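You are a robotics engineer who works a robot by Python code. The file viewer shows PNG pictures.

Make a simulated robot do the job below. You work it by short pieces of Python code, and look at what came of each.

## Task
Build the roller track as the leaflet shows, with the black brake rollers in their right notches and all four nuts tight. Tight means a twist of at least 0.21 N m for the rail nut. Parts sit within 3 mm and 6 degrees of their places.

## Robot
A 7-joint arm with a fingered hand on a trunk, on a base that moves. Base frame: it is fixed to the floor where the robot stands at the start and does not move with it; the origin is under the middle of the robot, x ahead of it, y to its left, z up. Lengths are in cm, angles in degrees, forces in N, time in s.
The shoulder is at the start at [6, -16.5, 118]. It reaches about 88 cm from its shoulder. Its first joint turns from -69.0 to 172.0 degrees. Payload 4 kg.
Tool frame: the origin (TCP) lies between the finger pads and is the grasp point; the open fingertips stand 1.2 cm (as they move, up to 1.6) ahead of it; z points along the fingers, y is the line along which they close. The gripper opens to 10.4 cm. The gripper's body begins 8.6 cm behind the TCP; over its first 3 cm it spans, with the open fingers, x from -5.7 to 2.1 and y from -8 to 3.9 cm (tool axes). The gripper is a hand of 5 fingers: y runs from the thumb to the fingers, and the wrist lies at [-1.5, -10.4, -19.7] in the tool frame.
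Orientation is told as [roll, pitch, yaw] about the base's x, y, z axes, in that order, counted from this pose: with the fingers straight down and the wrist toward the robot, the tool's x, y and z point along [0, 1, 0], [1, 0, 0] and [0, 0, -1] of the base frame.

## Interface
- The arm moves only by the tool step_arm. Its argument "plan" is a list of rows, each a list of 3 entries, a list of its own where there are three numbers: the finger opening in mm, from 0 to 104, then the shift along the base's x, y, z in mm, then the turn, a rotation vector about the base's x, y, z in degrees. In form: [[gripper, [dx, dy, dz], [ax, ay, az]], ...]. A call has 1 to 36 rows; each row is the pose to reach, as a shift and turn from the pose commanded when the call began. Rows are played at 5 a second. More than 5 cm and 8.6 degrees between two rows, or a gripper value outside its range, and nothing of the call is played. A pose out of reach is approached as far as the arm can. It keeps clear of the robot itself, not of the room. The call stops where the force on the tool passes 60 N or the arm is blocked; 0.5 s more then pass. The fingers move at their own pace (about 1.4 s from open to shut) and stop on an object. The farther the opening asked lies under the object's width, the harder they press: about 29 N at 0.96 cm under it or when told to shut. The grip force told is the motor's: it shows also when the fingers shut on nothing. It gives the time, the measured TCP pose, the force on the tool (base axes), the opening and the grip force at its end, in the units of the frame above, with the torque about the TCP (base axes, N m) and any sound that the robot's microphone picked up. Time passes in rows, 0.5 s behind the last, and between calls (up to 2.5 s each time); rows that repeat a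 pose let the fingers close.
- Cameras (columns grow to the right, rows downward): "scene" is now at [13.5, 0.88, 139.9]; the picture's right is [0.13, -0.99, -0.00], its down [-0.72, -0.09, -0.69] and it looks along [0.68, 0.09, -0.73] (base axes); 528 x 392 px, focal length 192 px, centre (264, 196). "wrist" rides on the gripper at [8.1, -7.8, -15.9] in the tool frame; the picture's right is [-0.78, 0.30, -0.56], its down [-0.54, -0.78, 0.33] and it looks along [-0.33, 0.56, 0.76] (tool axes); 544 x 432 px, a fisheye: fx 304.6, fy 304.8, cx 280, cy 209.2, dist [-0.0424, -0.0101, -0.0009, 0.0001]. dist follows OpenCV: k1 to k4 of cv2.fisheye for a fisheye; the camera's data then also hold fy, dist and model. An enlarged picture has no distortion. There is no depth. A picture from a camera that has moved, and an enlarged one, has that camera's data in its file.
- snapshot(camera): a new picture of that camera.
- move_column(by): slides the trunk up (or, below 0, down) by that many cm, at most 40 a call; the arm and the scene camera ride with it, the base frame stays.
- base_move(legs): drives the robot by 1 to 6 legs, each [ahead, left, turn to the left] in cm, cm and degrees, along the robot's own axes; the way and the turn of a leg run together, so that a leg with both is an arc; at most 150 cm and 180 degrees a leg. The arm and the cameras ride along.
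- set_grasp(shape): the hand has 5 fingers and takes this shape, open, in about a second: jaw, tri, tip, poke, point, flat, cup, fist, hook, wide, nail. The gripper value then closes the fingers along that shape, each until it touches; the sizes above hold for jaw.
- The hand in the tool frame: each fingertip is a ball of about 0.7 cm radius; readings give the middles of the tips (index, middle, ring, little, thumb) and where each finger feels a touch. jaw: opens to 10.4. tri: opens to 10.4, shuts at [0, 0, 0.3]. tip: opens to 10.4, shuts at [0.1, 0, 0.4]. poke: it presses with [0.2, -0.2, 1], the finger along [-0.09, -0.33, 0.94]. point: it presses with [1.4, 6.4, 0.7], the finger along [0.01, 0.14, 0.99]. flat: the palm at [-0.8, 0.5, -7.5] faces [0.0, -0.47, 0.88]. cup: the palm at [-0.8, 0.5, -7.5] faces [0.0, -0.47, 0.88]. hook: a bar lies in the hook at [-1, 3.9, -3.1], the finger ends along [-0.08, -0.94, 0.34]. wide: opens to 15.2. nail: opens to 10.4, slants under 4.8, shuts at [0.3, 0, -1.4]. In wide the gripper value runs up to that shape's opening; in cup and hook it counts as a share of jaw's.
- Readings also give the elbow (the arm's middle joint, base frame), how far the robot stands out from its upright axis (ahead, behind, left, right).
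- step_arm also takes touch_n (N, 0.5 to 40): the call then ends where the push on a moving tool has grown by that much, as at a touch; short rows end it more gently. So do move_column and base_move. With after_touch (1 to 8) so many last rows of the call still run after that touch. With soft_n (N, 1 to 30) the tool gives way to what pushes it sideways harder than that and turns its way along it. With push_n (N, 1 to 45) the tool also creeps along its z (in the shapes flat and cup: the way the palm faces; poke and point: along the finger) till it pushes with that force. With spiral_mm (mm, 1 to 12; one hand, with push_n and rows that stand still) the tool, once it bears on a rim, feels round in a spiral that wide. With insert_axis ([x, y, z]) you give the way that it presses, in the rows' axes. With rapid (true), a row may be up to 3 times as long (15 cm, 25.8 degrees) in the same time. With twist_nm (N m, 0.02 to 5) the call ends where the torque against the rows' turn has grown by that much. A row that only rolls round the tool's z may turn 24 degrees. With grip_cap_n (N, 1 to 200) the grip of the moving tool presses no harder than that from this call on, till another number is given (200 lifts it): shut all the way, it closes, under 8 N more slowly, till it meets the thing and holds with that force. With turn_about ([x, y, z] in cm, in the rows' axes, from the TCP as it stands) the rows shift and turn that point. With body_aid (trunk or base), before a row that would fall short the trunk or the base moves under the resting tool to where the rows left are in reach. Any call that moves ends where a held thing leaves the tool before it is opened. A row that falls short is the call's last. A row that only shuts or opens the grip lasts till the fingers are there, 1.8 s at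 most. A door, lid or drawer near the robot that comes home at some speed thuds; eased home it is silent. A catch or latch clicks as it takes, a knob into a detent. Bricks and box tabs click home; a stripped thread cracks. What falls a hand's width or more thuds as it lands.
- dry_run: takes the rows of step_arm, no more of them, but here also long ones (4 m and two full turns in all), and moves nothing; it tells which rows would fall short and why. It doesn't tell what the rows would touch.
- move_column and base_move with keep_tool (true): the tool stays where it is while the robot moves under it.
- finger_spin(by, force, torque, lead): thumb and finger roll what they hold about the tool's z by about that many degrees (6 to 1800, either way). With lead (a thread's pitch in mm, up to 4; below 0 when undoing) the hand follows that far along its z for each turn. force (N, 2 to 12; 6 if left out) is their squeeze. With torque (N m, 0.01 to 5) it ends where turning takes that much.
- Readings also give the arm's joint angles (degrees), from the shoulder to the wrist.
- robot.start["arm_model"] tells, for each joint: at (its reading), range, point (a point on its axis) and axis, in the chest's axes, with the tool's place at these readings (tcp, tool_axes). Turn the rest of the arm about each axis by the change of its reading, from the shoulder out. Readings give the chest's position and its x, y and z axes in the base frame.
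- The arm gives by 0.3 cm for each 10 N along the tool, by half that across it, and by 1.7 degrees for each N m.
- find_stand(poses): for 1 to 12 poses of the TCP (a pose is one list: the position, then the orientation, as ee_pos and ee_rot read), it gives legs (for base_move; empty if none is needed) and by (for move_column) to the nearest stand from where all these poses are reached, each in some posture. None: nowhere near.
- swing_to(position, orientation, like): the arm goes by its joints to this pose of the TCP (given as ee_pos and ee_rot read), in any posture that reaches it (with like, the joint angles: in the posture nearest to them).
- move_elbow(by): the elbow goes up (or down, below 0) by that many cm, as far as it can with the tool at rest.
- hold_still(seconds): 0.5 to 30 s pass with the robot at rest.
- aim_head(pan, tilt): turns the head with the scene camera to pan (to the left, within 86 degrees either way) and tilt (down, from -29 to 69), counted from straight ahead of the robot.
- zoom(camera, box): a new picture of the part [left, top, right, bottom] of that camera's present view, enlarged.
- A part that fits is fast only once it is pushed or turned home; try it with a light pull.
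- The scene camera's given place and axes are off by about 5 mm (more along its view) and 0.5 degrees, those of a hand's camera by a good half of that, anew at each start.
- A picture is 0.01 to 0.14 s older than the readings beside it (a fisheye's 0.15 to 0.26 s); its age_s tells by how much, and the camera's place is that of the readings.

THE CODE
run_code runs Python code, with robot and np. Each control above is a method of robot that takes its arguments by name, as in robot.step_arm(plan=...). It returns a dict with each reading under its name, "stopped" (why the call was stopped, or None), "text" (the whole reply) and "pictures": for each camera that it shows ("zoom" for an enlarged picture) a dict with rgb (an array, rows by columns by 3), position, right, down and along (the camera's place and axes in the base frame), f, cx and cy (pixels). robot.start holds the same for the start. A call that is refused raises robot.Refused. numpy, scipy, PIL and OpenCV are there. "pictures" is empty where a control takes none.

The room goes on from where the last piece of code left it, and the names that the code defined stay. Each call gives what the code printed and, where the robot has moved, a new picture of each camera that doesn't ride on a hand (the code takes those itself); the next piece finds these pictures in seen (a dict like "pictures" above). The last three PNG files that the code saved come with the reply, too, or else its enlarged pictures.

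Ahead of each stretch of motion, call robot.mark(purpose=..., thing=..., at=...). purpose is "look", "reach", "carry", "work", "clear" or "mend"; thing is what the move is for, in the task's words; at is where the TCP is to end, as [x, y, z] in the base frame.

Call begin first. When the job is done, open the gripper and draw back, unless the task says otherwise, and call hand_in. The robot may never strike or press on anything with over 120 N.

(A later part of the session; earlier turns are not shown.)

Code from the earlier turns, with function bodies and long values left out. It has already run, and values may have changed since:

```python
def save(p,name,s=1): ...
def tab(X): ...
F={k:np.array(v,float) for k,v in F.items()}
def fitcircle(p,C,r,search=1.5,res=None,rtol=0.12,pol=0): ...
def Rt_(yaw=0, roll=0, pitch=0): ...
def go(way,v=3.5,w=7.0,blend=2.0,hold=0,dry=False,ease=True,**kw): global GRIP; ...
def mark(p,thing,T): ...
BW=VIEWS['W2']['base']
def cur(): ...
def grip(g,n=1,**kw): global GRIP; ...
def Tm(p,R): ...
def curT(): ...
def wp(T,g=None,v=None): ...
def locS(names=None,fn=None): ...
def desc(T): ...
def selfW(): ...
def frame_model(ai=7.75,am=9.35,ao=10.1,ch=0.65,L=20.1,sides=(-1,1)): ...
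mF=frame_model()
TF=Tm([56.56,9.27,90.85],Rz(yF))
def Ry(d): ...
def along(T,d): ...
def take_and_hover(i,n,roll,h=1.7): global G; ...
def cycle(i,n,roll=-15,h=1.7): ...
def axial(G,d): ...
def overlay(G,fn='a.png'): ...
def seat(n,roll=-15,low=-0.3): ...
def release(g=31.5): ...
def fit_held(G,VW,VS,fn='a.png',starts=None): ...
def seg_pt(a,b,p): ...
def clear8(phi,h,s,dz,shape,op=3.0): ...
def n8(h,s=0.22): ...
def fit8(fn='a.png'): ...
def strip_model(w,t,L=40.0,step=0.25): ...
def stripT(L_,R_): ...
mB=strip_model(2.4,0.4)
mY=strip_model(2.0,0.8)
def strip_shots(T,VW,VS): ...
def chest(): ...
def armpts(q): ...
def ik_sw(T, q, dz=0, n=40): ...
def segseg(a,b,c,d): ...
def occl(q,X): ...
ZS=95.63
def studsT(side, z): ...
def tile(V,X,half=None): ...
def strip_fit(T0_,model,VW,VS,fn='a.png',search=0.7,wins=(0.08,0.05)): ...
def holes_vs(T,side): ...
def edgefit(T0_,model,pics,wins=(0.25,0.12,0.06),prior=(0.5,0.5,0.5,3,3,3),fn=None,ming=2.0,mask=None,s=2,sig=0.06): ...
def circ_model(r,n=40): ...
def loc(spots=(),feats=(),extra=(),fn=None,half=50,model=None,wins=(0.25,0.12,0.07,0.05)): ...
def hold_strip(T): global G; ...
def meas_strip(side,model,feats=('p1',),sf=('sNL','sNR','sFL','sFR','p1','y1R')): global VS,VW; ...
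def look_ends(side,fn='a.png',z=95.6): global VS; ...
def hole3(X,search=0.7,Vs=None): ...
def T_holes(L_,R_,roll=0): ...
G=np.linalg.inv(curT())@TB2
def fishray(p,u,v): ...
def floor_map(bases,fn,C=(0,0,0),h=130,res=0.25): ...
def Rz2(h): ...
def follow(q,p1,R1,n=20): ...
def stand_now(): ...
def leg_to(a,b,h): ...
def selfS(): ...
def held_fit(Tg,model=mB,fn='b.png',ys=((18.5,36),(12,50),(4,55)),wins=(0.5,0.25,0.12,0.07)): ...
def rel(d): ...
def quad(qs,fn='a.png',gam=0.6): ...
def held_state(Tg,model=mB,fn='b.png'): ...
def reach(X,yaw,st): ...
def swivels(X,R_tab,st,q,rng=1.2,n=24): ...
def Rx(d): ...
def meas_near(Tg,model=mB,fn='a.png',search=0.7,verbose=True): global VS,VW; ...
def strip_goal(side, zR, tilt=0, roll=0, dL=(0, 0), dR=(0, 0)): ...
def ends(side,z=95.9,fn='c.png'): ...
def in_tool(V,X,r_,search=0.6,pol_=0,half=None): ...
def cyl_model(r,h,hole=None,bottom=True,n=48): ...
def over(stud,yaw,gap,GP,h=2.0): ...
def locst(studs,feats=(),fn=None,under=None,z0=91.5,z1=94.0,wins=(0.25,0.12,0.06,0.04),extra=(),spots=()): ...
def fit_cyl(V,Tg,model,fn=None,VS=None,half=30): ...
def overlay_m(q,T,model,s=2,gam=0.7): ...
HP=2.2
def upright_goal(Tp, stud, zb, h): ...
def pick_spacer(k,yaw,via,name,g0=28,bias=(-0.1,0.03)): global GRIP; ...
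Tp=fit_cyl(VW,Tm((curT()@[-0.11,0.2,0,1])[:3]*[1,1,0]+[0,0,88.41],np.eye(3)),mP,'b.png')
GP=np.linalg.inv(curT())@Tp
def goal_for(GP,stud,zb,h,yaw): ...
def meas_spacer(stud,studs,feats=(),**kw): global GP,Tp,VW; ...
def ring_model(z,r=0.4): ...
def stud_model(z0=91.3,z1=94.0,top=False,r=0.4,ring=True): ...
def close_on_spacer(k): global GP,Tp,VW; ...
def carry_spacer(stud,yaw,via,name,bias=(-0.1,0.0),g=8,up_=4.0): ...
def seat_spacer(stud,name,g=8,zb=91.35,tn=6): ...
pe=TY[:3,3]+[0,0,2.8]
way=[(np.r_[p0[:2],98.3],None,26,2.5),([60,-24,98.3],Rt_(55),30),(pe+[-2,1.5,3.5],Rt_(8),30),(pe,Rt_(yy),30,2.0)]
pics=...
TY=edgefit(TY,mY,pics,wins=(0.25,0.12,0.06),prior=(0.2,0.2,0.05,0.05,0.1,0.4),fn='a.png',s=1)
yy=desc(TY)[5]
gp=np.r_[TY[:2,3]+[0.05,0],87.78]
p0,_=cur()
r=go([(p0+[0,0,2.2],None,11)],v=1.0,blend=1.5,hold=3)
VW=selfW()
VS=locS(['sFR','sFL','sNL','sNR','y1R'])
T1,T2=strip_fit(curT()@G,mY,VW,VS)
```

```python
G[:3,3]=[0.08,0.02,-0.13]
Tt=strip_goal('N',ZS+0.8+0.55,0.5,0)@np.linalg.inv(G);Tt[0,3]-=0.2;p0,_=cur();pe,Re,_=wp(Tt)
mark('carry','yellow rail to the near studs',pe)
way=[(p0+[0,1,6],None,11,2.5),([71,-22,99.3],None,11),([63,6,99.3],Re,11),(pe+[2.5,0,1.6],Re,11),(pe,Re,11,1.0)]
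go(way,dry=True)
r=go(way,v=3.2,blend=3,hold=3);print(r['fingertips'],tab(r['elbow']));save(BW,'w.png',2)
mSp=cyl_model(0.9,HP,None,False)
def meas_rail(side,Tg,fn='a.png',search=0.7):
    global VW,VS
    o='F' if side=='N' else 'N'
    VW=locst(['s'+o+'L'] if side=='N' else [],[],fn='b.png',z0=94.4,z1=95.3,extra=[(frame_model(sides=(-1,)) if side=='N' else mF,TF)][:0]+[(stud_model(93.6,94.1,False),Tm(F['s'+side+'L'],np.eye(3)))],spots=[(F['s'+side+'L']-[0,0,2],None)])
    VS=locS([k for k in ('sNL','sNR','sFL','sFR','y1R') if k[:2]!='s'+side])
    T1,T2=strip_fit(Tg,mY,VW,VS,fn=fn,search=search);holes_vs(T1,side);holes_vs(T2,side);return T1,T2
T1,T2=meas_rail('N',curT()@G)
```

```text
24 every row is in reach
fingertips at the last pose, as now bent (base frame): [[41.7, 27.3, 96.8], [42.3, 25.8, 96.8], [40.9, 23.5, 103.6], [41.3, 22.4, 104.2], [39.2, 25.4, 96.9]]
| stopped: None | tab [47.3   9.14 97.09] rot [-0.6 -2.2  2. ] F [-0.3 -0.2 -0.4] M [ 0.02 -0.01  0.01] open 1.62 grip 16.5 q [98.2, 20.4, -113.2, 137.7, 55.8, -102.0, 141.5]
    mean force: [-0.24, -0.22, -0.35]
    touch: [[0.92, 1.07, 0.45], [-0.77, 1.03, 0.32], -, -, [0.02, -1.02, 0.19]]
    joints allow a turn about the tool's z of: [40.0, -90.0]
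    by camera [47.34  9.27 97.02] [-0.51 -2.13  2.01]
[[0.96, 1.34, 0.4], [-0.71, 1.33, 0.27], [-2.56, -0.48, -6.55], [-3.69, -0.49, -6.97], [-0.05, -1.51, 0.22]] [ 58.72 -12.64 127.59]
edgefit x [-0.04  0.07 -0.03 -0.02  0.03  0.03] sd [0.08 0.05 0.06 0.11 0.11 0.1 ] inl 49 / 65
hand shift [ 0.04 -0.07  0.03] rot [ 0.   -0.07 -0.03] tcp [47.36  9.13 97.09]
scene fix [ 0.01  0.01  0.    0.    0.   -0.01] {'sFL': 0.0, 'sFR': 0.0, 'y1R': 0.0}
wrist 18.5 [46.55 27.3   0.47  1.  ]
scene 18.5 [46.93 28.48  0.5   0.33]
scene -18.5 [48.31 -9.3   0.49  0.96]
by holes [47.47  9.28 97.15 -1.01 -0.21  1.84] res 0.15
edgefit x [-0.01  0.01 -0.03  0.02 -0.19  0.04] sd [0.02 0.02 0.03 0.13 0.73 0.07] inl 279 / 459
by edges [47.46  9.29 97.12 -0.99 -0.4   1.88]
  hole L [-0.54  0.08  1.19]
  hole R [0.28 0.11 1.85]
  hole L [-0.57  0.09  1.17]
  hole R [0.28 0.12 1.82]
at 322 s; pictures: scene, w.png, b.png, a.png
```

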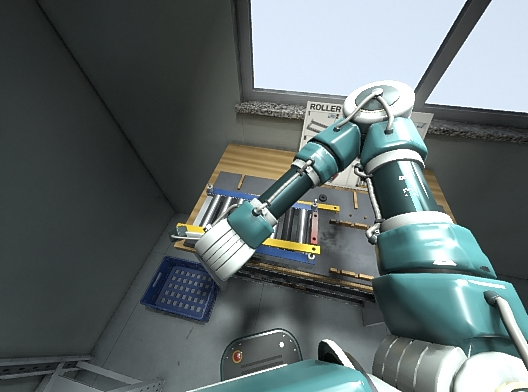

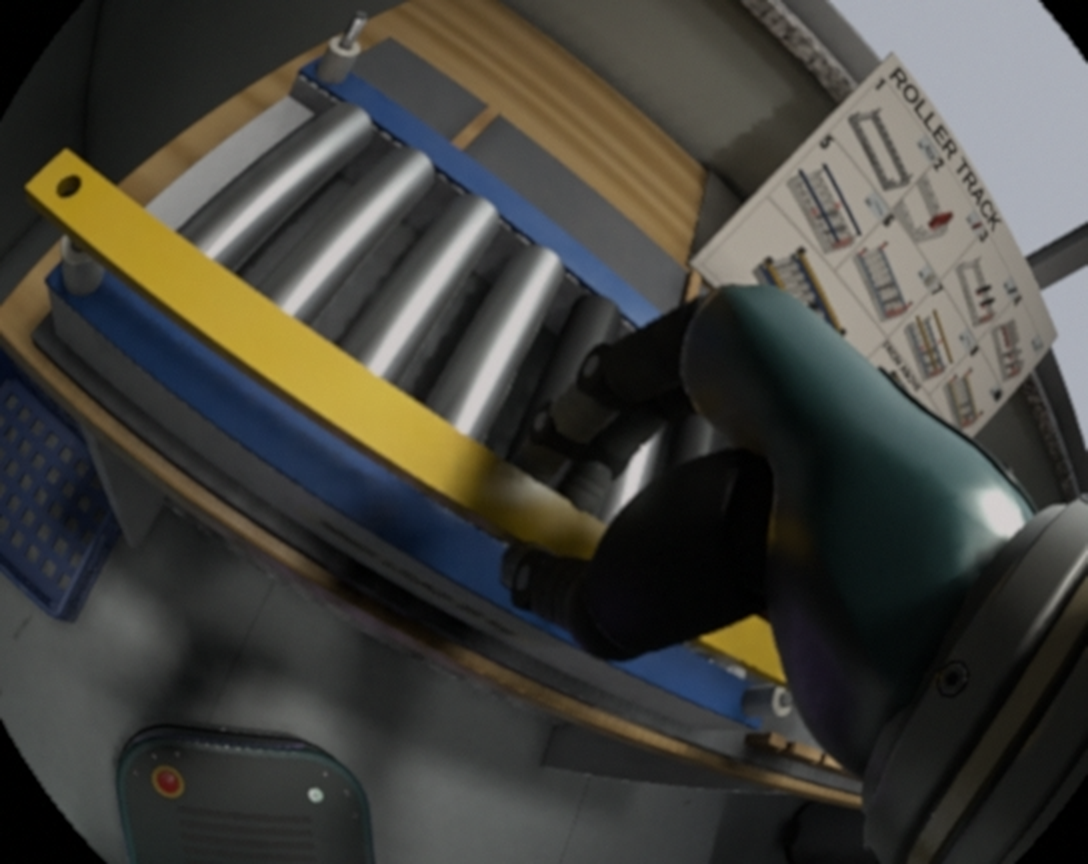

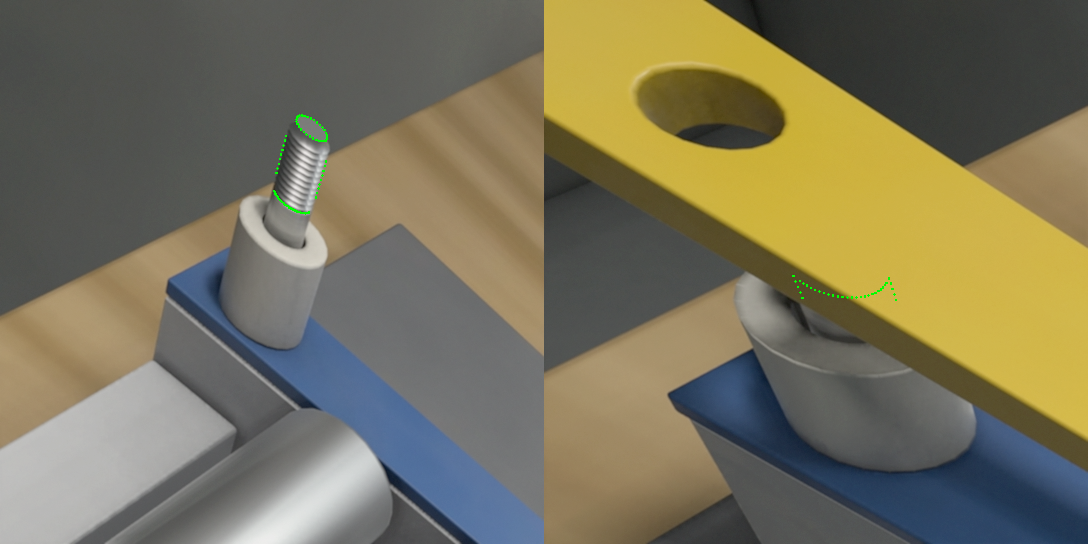

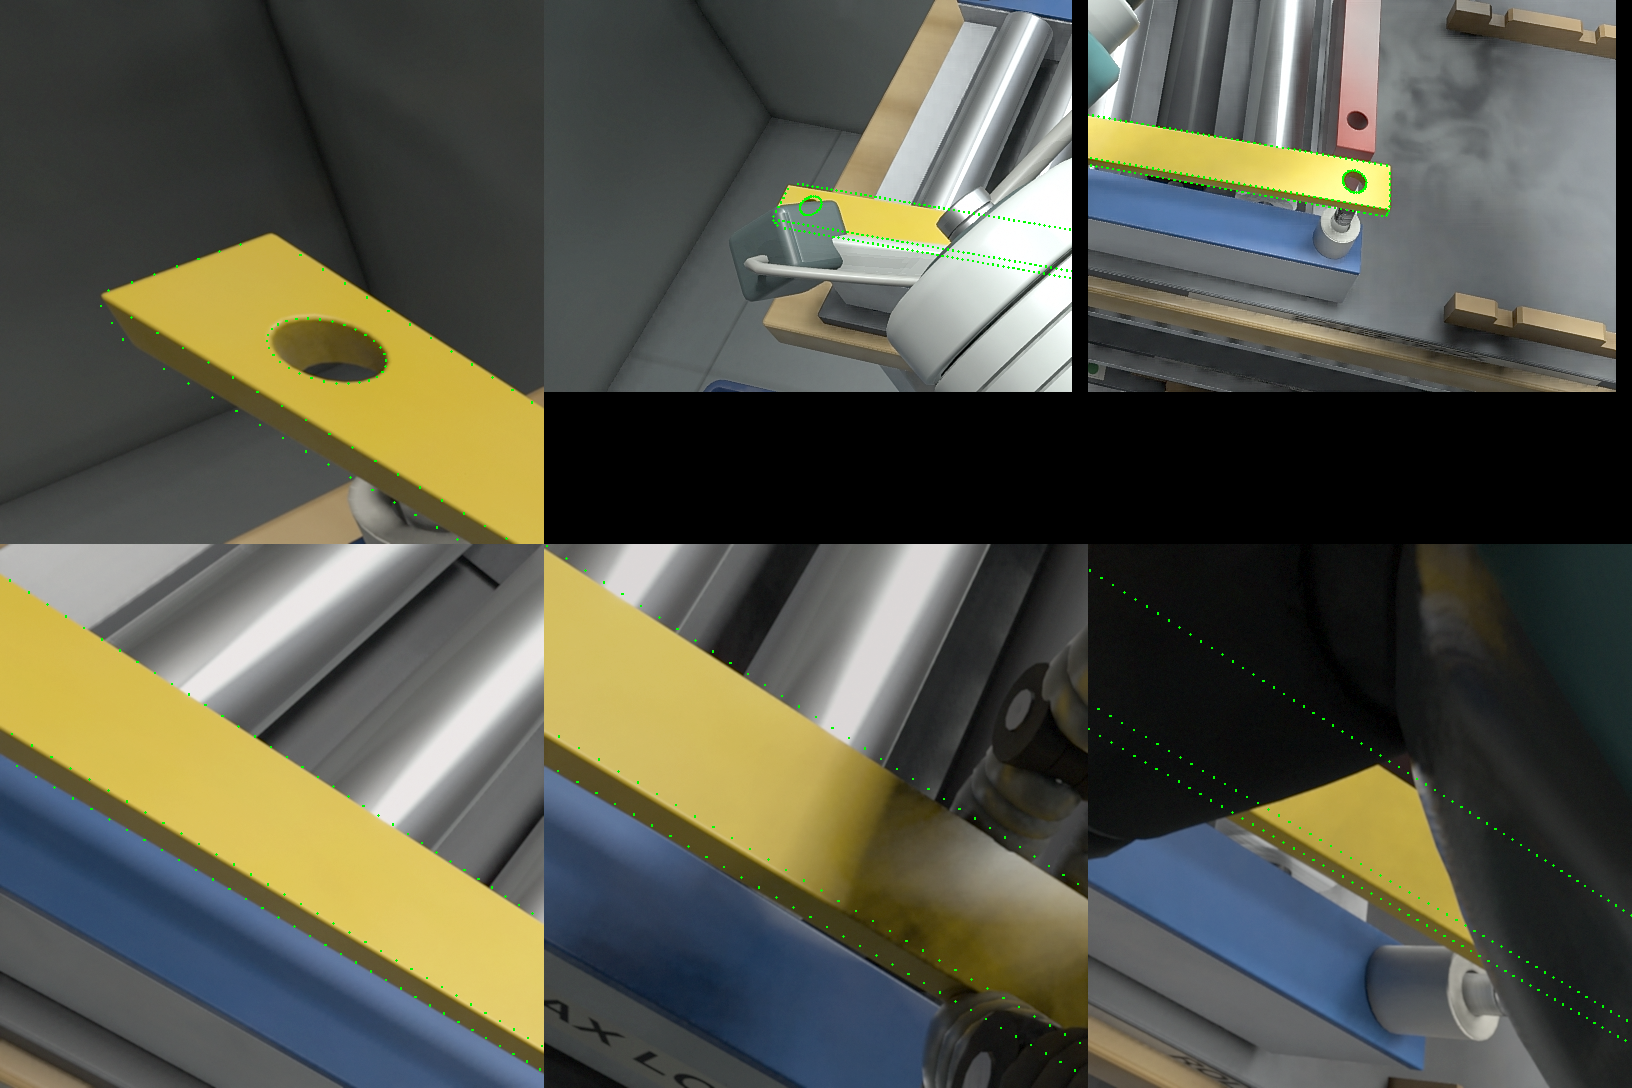

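```python
ZSP=91.25+HP
TBN=edgefit(studsT('N',91.25),mB,[tile(VS,[47.7,-6,91],30),tile(VS,[47.7,1,91],30)],wins=(0.12,0.06),prior=(0.06,0.06,0.01,0.01,0.01,0.15));print(desc(TBN))
def spT(k):return Tm(np.r_[F[k][:2],ZSP],np.eye(3))
mSp=cyl_model(0.9,HP,None,True)
def near_edge(L=40,w=2.4,t=0.4):
    b=np.arange(-L/2+0.2,L/2,0.25);P=np.r_[np.c_[0*b-w/2,b,0*b],np.c_[0*b-w/2,b,0*b-t]];D=np.tile([0,1.,0],(len(P),1));return lambda cam:(P,D)
def meas_rail(side,Tg,fn='a.png',search=0.7):
    global VW,VS
    if side=='N':
        VW=locst(['sFL'],[],fn='b.png',z0=93.7,z1=94.1,wins=(0.2,0.1,0.06,0.04),extra=[(mSp,spT('sNL')),(mSp,spT('sNR')),(mSp,spT('sFL')),(near_edge(),TBN)],spots=[(F['sNL']-[0,0,3.2],30),(F['sNR']-[0,0,3.2],22),([46.5,17,91.2],45)])
    VS=locS([k for k in ('sNL','sNR','sFL','sFR','y1R') if k[:2]!='s'+side])
    T1,T2=strip_fit(Tg,mY,VW,VS,fn=fn,search=search,wins=(0.15,0.08,0.05));holes_vs(T1,side);holes_vs(T2,side);return T1,T2
T1,T2=meas_rail('N',T2);hold_strip(T2)
```

```text
edgefit x [-0.04  0.05 -0.    0.    0.   -0.04] sd [0.01 0.02 0.01 0.01 0.01 0.06] inl 233 / 352
[47.56  9.23 91.25  0.    0.    0.52]
edgefit x [-0.11 -0.01 -0.05  0.06 -0.05  0.12] sd [0.01 0.02 0.02 0.07 0.09 0.03] inl 366 / 414
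hand shift [0.11 0.01 0.05] rot [-0.1  -0.03 -0.13] tcp [47.43  9.22 97.1 ]
scene fix [ 0.01  0.01  0.    0.    0.   -0.01] {'sFL': 0.0, 'sFR': 0.0, 'y1R': 0.0}
wrist 18.5 [46.98 27.85  0.49  1.  ]
scene 18.5 [47.26 28.58  0.45  0.38]
scene -18.5 [48.08 -9.21  0.49  1.  ]
by holes [47.51  9.26 97.15 -0.68 -0.4   1.86] res 0.06
edgefit x [-0.02  0.01 -0.03  0.01 -0.89  0.04] sd [0.02 0.02 0.03 0.13 0.73 0.07] inl 303 / 501
by edges [47.49  9.27 97.12 -0.67 -1.29  1.91]
  hole L [-0.51  0.06  1.3 ]
  hole R [0.32 0.1  1.75]
  hole L [-0.54  0.07  1.28]
  hole R [0.32 0.1  1.72]
in hand [ 0.05  0.06 -0.02] [-0.05  0.83  0.04]
at 322 s; pictures: b.png, a.png
```

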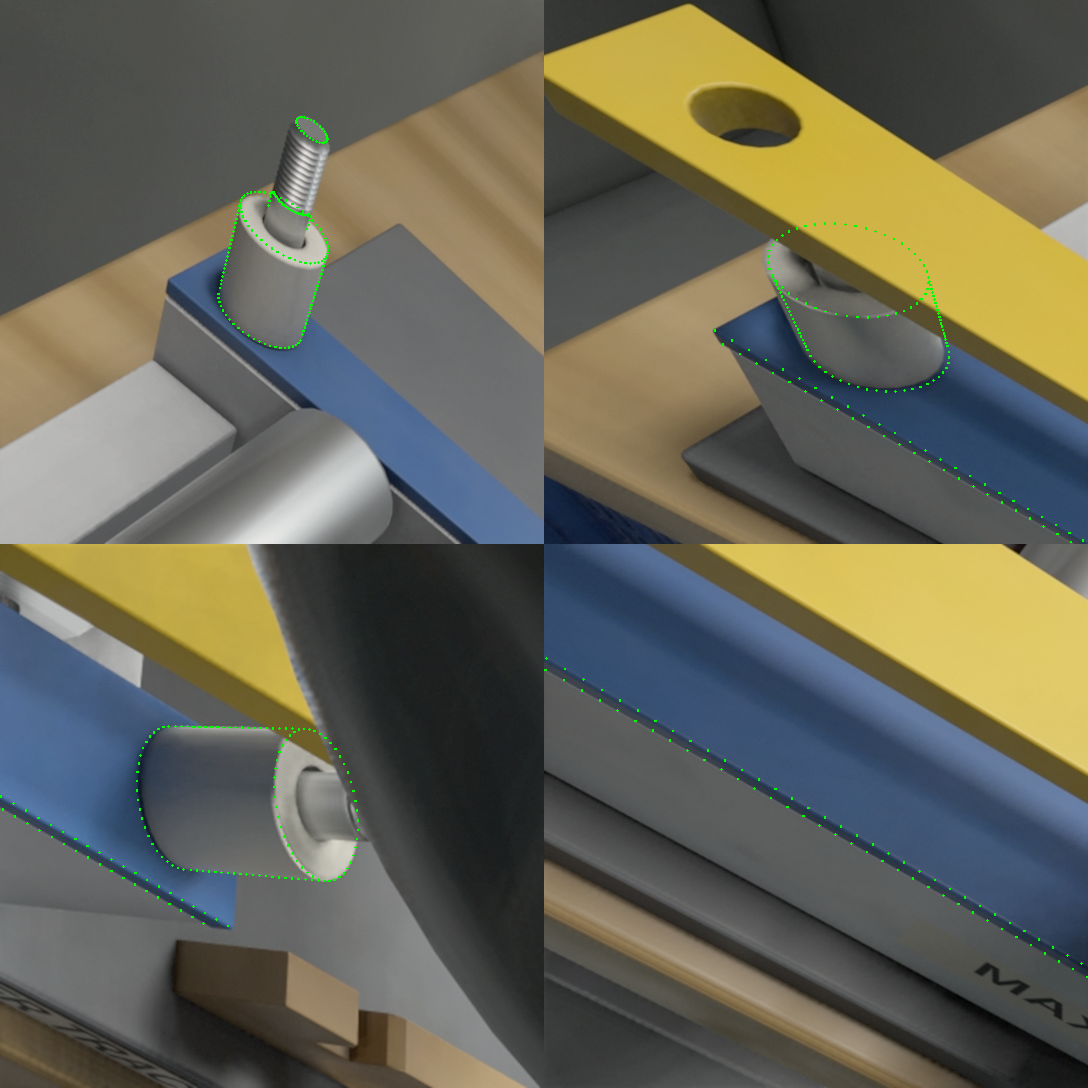

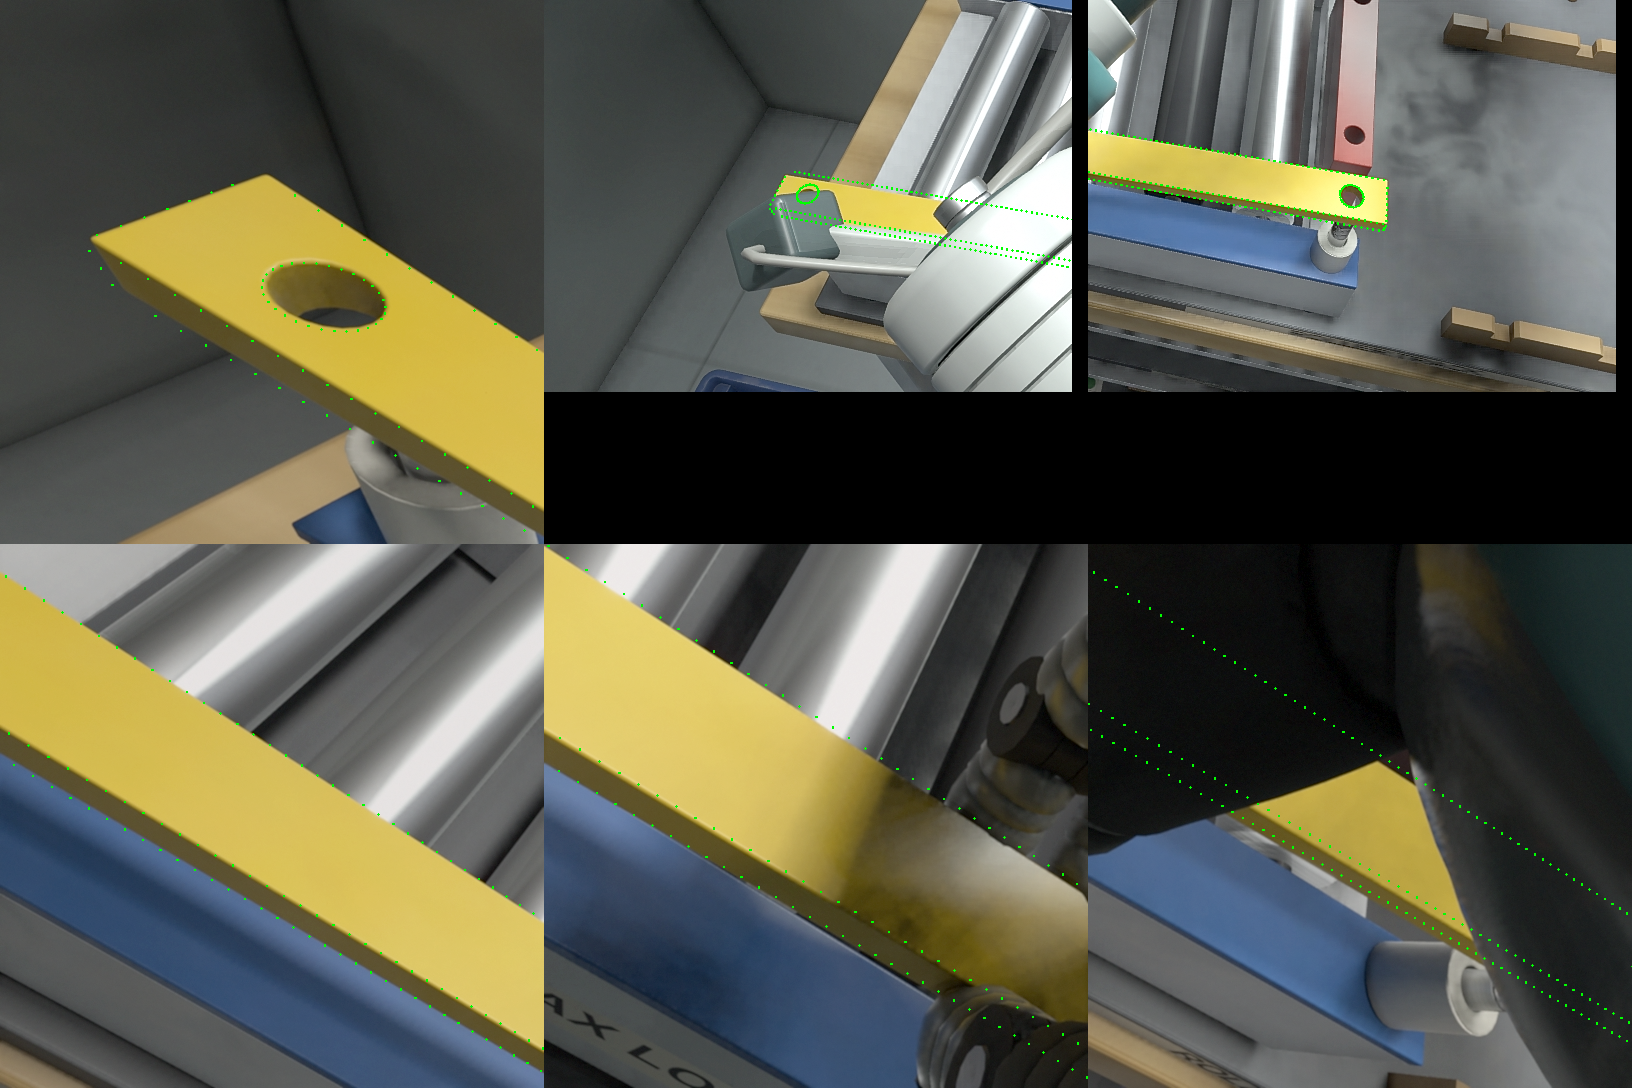

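```python
T2[:3,:3]=T2[:3,:3]@Ry(5);T1,T2=strip_fit(T2,mY,VW,VS,fn='a.png',wins=(0.1,0.06,0.04));holes_vs(T2,'N');hold_strip(T2)
Tt=strip_goal('N',ZS+0.8+0.3,0.4,0)@np.linalg.inv(G)
mark('work','yellow rail onto the near studs',Tt[:3,3])
r=go([wp(Tt,11,0.3)],w=1.0,blend=2,hold=3)
T1,T2=meas_rail('N',curT()@G);hold_strip(T2)
```

```text
wrist 18.5 [46.92 27.77  0.48  1.  ]
scene 18.5 [47.2  28.53  0.45  0.38]
scene -18.5 [48.12 -9.23  0.49  0.99]
by holes [47.52  9.26 97.13 -0.62  3.71  1.85] res 0.02
edgefit x [-0.01  0.01 -0.03  0.01 -3.74  0.  ] sd [0.02 0.02 0.03 0.13 0.72 0.07] inl 301 / 484
by edges [47.5   9.26 97.11 -0.61 -0.03  1.89]
  hole L [-0.53  0.06  1.29]
  hole R [0.33 0.09 1.68]
in hand [ 0.04  0.07 -0.01] [0.01 2.09 0.03]
| stopped: None | tab [47.45  9.16 96.91] rot [ 0.1 -2.2  0.4] F [ 0.02 -0.22 -0.1 ] M [0.01 0.01 0.  ] open 1.67 grip 16.6 q [97.7, 20.6, -113.2, 137.6, 55.6, -102.3, 142.8]
    mean force: [-0.1, -0.09, -0.88]
    touch: [[0.9, 1.07, 0.25], [-0.81, 1.02, 0.33], -, -, [0.0, -0.98, 0.2]]
    joints allow a turn about the tool's z of: [30.0, -90.0]
    by camera [47.39  8.98 96.85] [ 0.15 -2.09  0.52]
edgefit x [-0.07 -0.07  0.04  0.03 -0.08  0.1 ] sd [0.01 0.02 0.02 0.07 0.08 0.03] inl 354 / 391
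hand shift [ 0.07  0.07 -0.04] rot [-0.06  0.   -0.16] tcp [47.49  9.14 96.84]
scene fix [ 0.02  0.   -0.    0.    0.   -0.01] {'sFL': 0.0, 'sFR': 0.0, 'y1R': 0.0}
wrist 18.5 [47.6 28.   0.5  1. ]
scene 18.5 [47.57 27.92  0.49  0.68]
scene -18.5 [47.45 -9.27  0.48  0.72]
by holes [47.49  9.17 96.93  1.31 -0.05  0.36] res 0.34
edgefit x [ 0.01  0.01 -0.03  0.02 -0.74  0.01] sd [0.01 0.02 0.03 0.13 0.47 0.06] inl 492 / 646
by edges [47.5   9.18 96.9   1.33 -0.79  0.35]
  hole L [-0.05 -0.02  1.72]
  hole R [-0.18 -0.    0.88]
  hole L [-0.04 -0.01  1.7 ]
  hole R [-0.17  0.01  0.84]
in hand [ 0.04  0.01 -0.06] [ 1.24  1.27 -0.01]
at 324 s; pictures: scene, b.png, a.png
```

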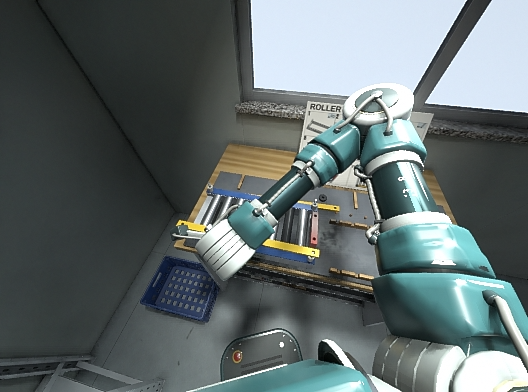

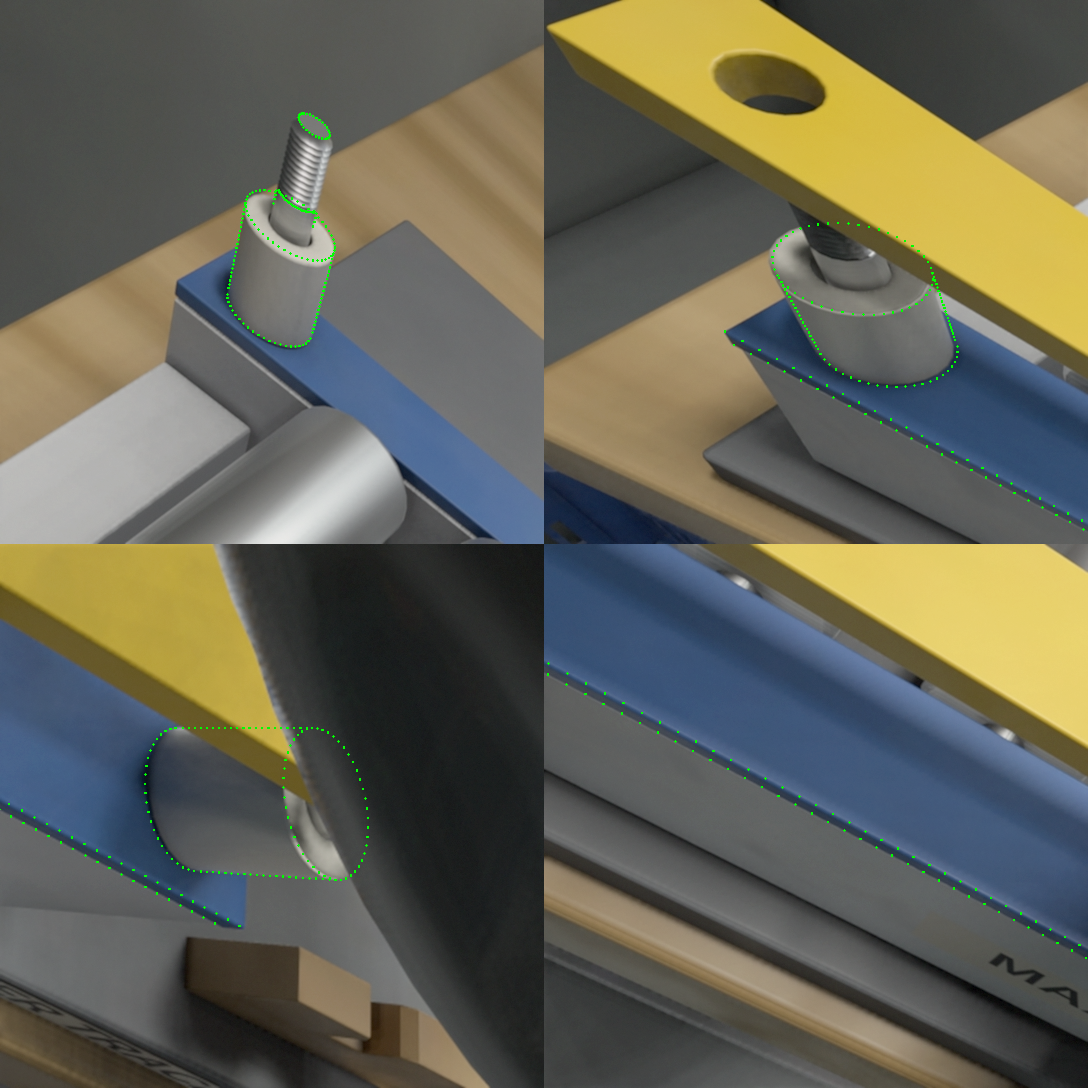

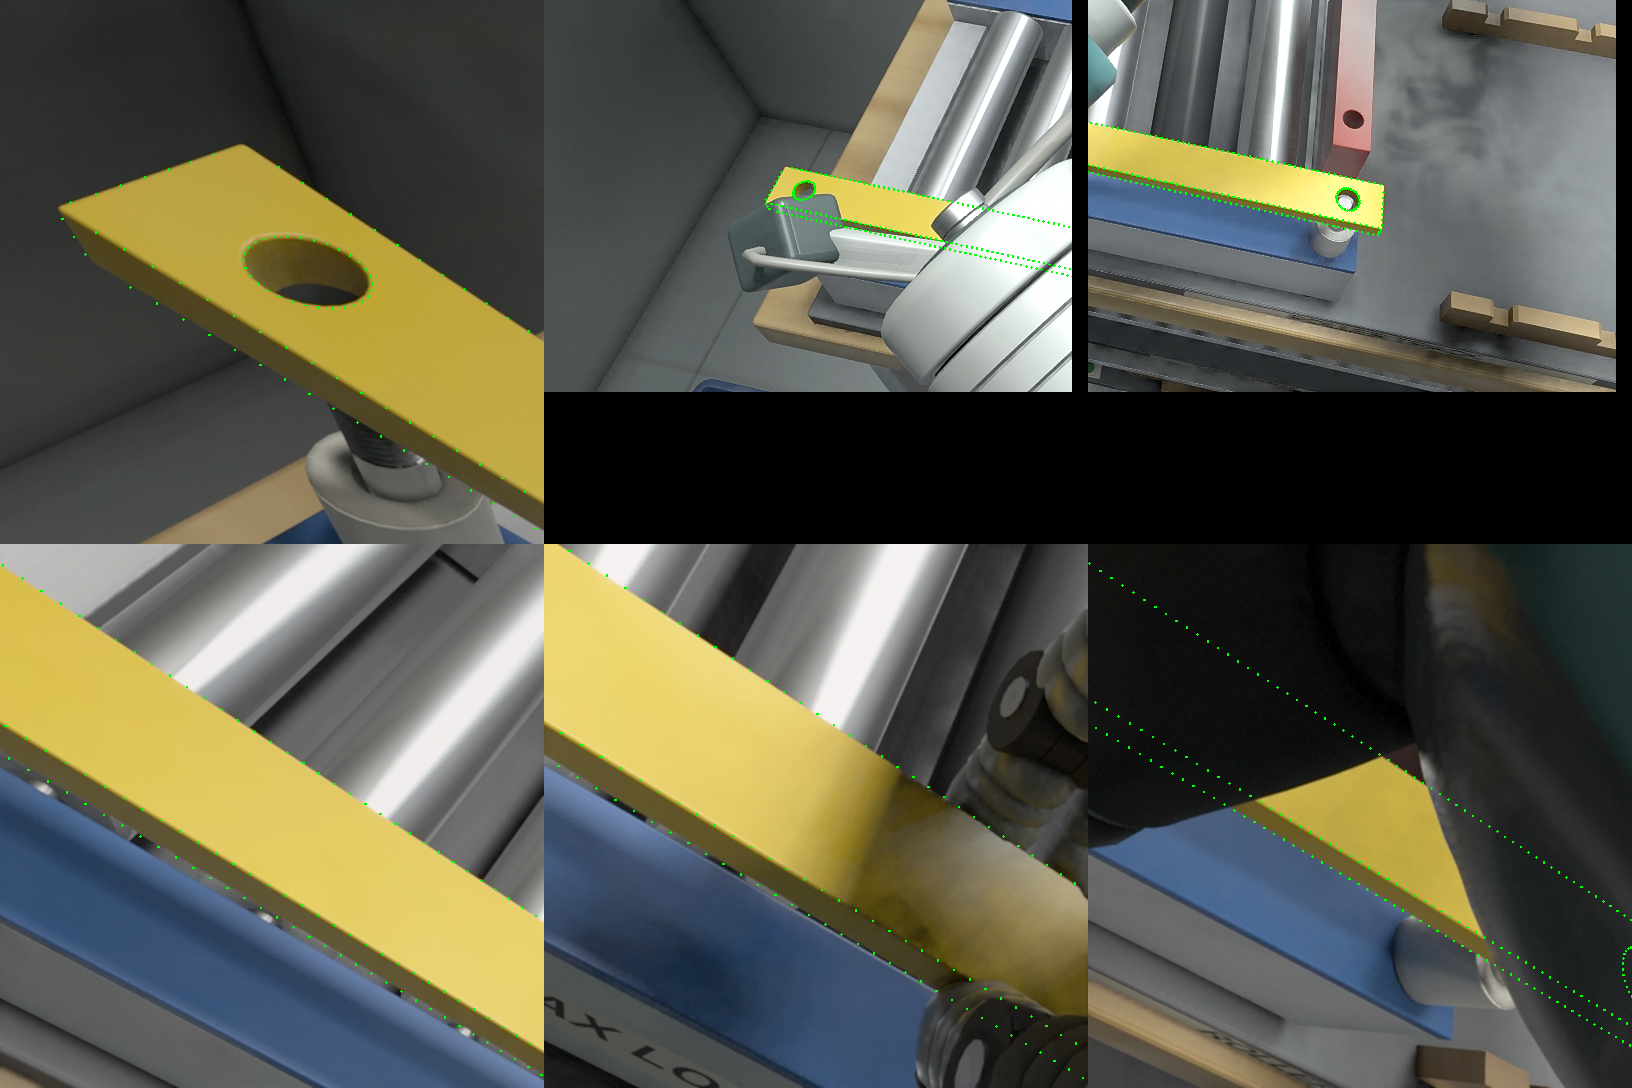

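```python
Gi=np.linalg.inv(G)
Ta=strip_goal('N',ZS+0.85,1.2,0)@Gi;Tb=strip_goal('N',ZS-0.1,0.5,0)@Gi
mark('work','yellow rail onto the near studs',Tb[:3,3])
r=go([wp(Ta,11,0.1),wp(Tb,11,0.25)],w=0.4,blend=1.5,hold=2,touch_n=4)
VW=selfW();VS=locS(['sFR','sFL','y1R']);ends('N',z=95.7,fn='b.png')
```

```text
| stopped: stopped in row 8: the force on the tool changed by as much as was asked; the commanded pose now lies on the row's line, as far along as the tool got | tab [47.59  9.12 96.25] rot [-0.5 -1.5  0.4] F [-0.99  0.5  -0.9 ] M [-0.   -0.01 -0.01] open 1.66 grip 17.1 q [96.9, 20.7, -113.6, 136.7, 55.2, -101.8, 142.1]
    touch: [[0.87, 0.99, 0.41], [-0.84, 0.94, 0.26], -, -, [0.02, -0.96, 0.23]]
    joints allow a turn about the tool's z of: [40.0, -90.0]
    stopped in row 8: the force on the tool changed by as much as was asked; the commanded pose now lies on the row's line, as far along as the tool got
    by camera [47.53  9.12 96.19] [-0.35 -1.47  0.45]
scene fix [ 0.03  0.02 -0.   -0.   -0.   -0.01] {'sFR': 0.01, 'sFL': 0.0, 'y1R': 0.0}
at 326 s; pictures: scene, b.png
```

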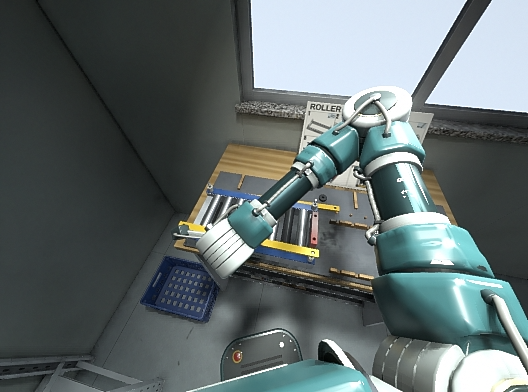

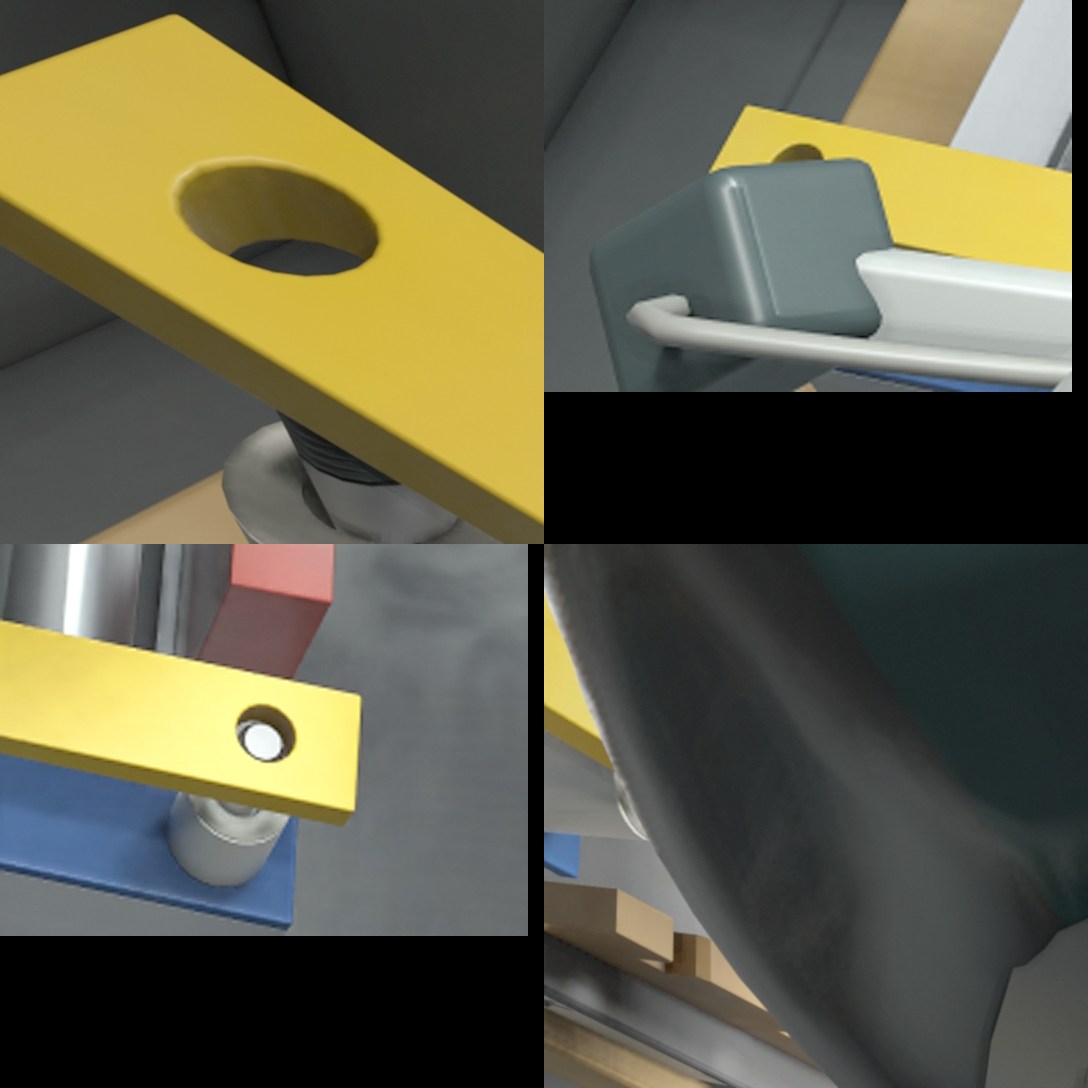

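```python
T1,T2=meas_rail('N',curT()@G);hold_strip(T2)
```

```text
edgefit x [-0.1  -0.09 -0.06  0.04 -0.03  0.09] sd [0.01 0.02 0.02 0.07 0.09 0.03] inl 330 / 366
hand shift [0.1  0.09 0.06] rot [-0.12 -0.03 -0.11] tcp [47.66  9.21 96.28]
scene fix [ 0.03  0.02 -0.   -0.   -0.   -0.01] {'sFL': 0.0, 'sFR': 0.01, 'y1R': 0.0}
wrist 18.5 [47.54 27.7   0.48  1.  ]
scene 18.5 [47.57 27.69  0.46  0.49]
scene -18.5 [47.78 -9.29  0.48  0.82]
by holes [47.66  9.21 96.28  0.78 -0.22  0.36] res 0.07
edgefit x [ 0.02  0.01 -0.02 -0.08 -0.69 -0.06] sd [0.01 0.02 0.03 0.13 0.53 0.06] inl 427 / 642
by edges [47.68  9.22 96.26  0.7  -0.9   0.29]
  hole L [0.12 0.02 0.9 ]
  hole R [-0.01  0.03  0.4 ]
  hole L [0.16 0.03 0.85]
  hole R [-0.01  0.04  0.41]
in hand [0.01 0.02 0.03] [ 1.17  0.55 -0.05]
at 326 s; pictures: b.png, a.png
```

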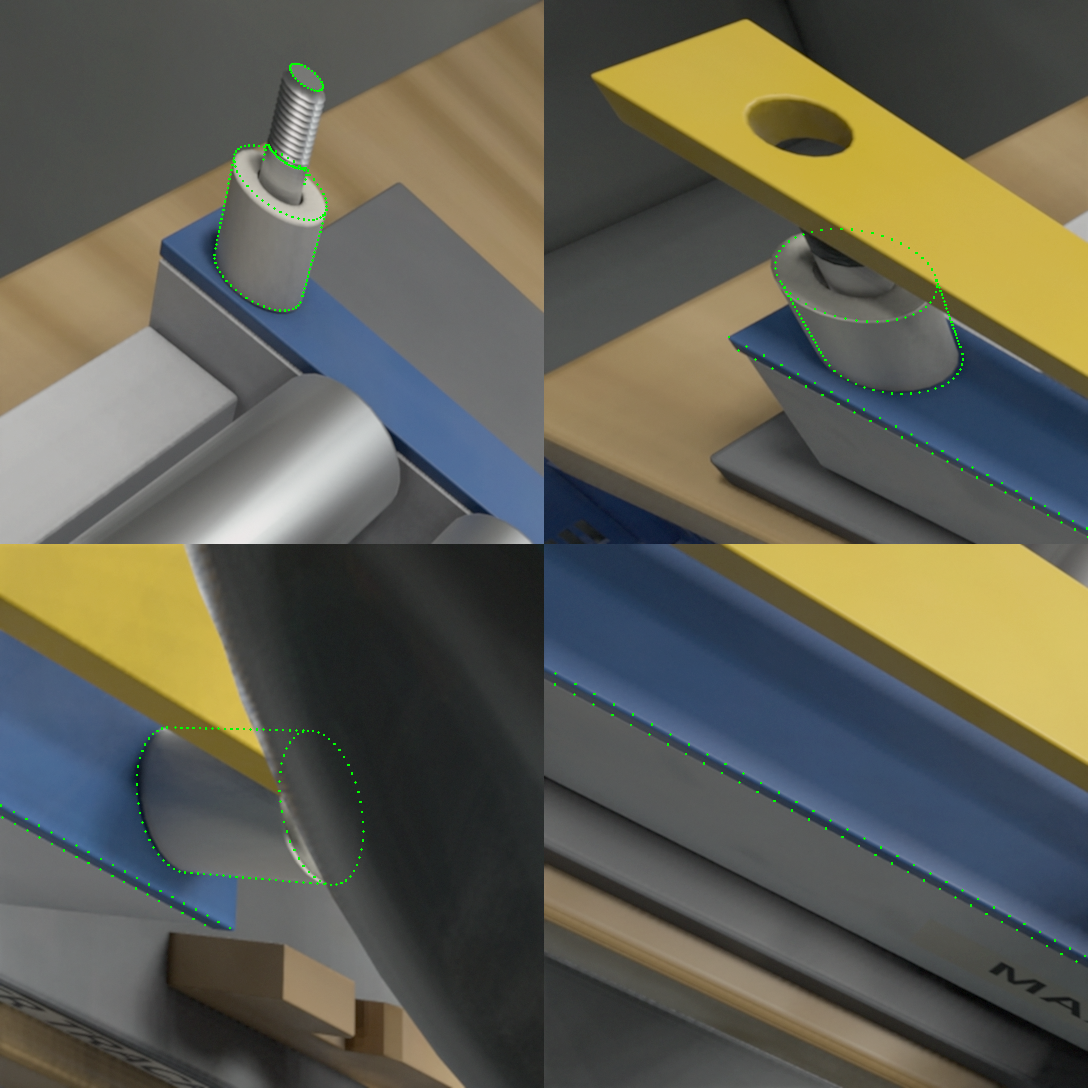

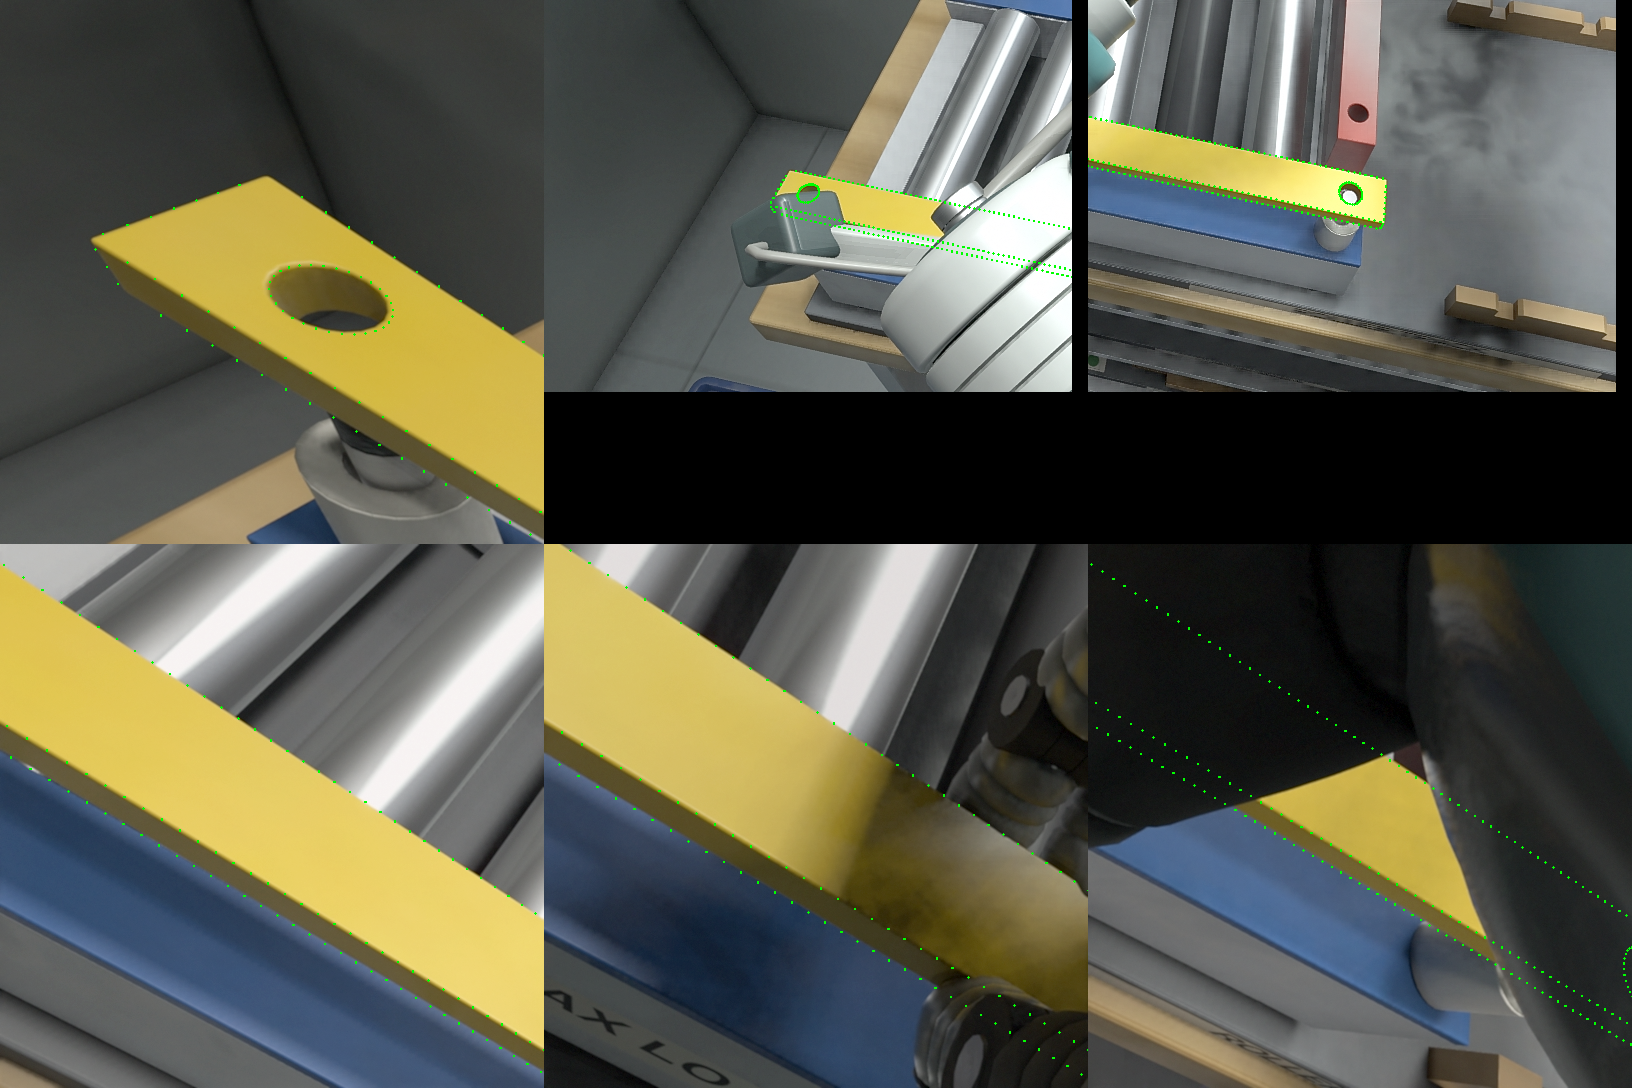

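```python
Gi=np.linalg.inv(np.linalg.inv(curT())@T1)
Ta=strip_goal('N',ZS+0.35,0.7,-0.2)@Gi;Tb=strip_goal('N',ZS-0.3,0.4,-0.2)@Gi;Tc=strip_goal('N',94.3,0.0,-0.2)@Gi
mark('work','yellow rail onto the near spacers',Tc[:3,3])
r=go([wp(Ta,11,0.08),wp(Tb,11,0.22),wp(Tc,11,0.35)],w=0.3,blend=1.5,hold=1,touch_n=8)
VW=selfW();VS=locS(['sFR','sFL','y1R']);ends('N',z=94.5,fn='b.png')
```

```text
| stopped: None | tab [47.43  9.06 94.34] rot [-1.2 -1.5  0.9] F [-0.67 -0.06  0.  ] M [-0.03 -0.03  0.04] open 1.66 grip 17.1 q [94.6, 19.8, -115.8, 135.4, 52.5, -101.5, 142.1]
    touch: [[0.95, 1.0, 0.38], [-0.8, 0.96, 0.33], -, -, [-0.06, -0.94, 0.25]]
    joints allow a turn about the tool's z of: [40.0, -90.0]
    by camera [47.45  9.1  94.18] [-1.18 -1.51  0.98]
scene fix [ 0.03  0.01  0.   -0.01  0.01 -0.01] {'sFR': 0.01, 'sFL': 0.0, 'y1R': 0.01}
at 328 s; pictures: scene, b.png
```

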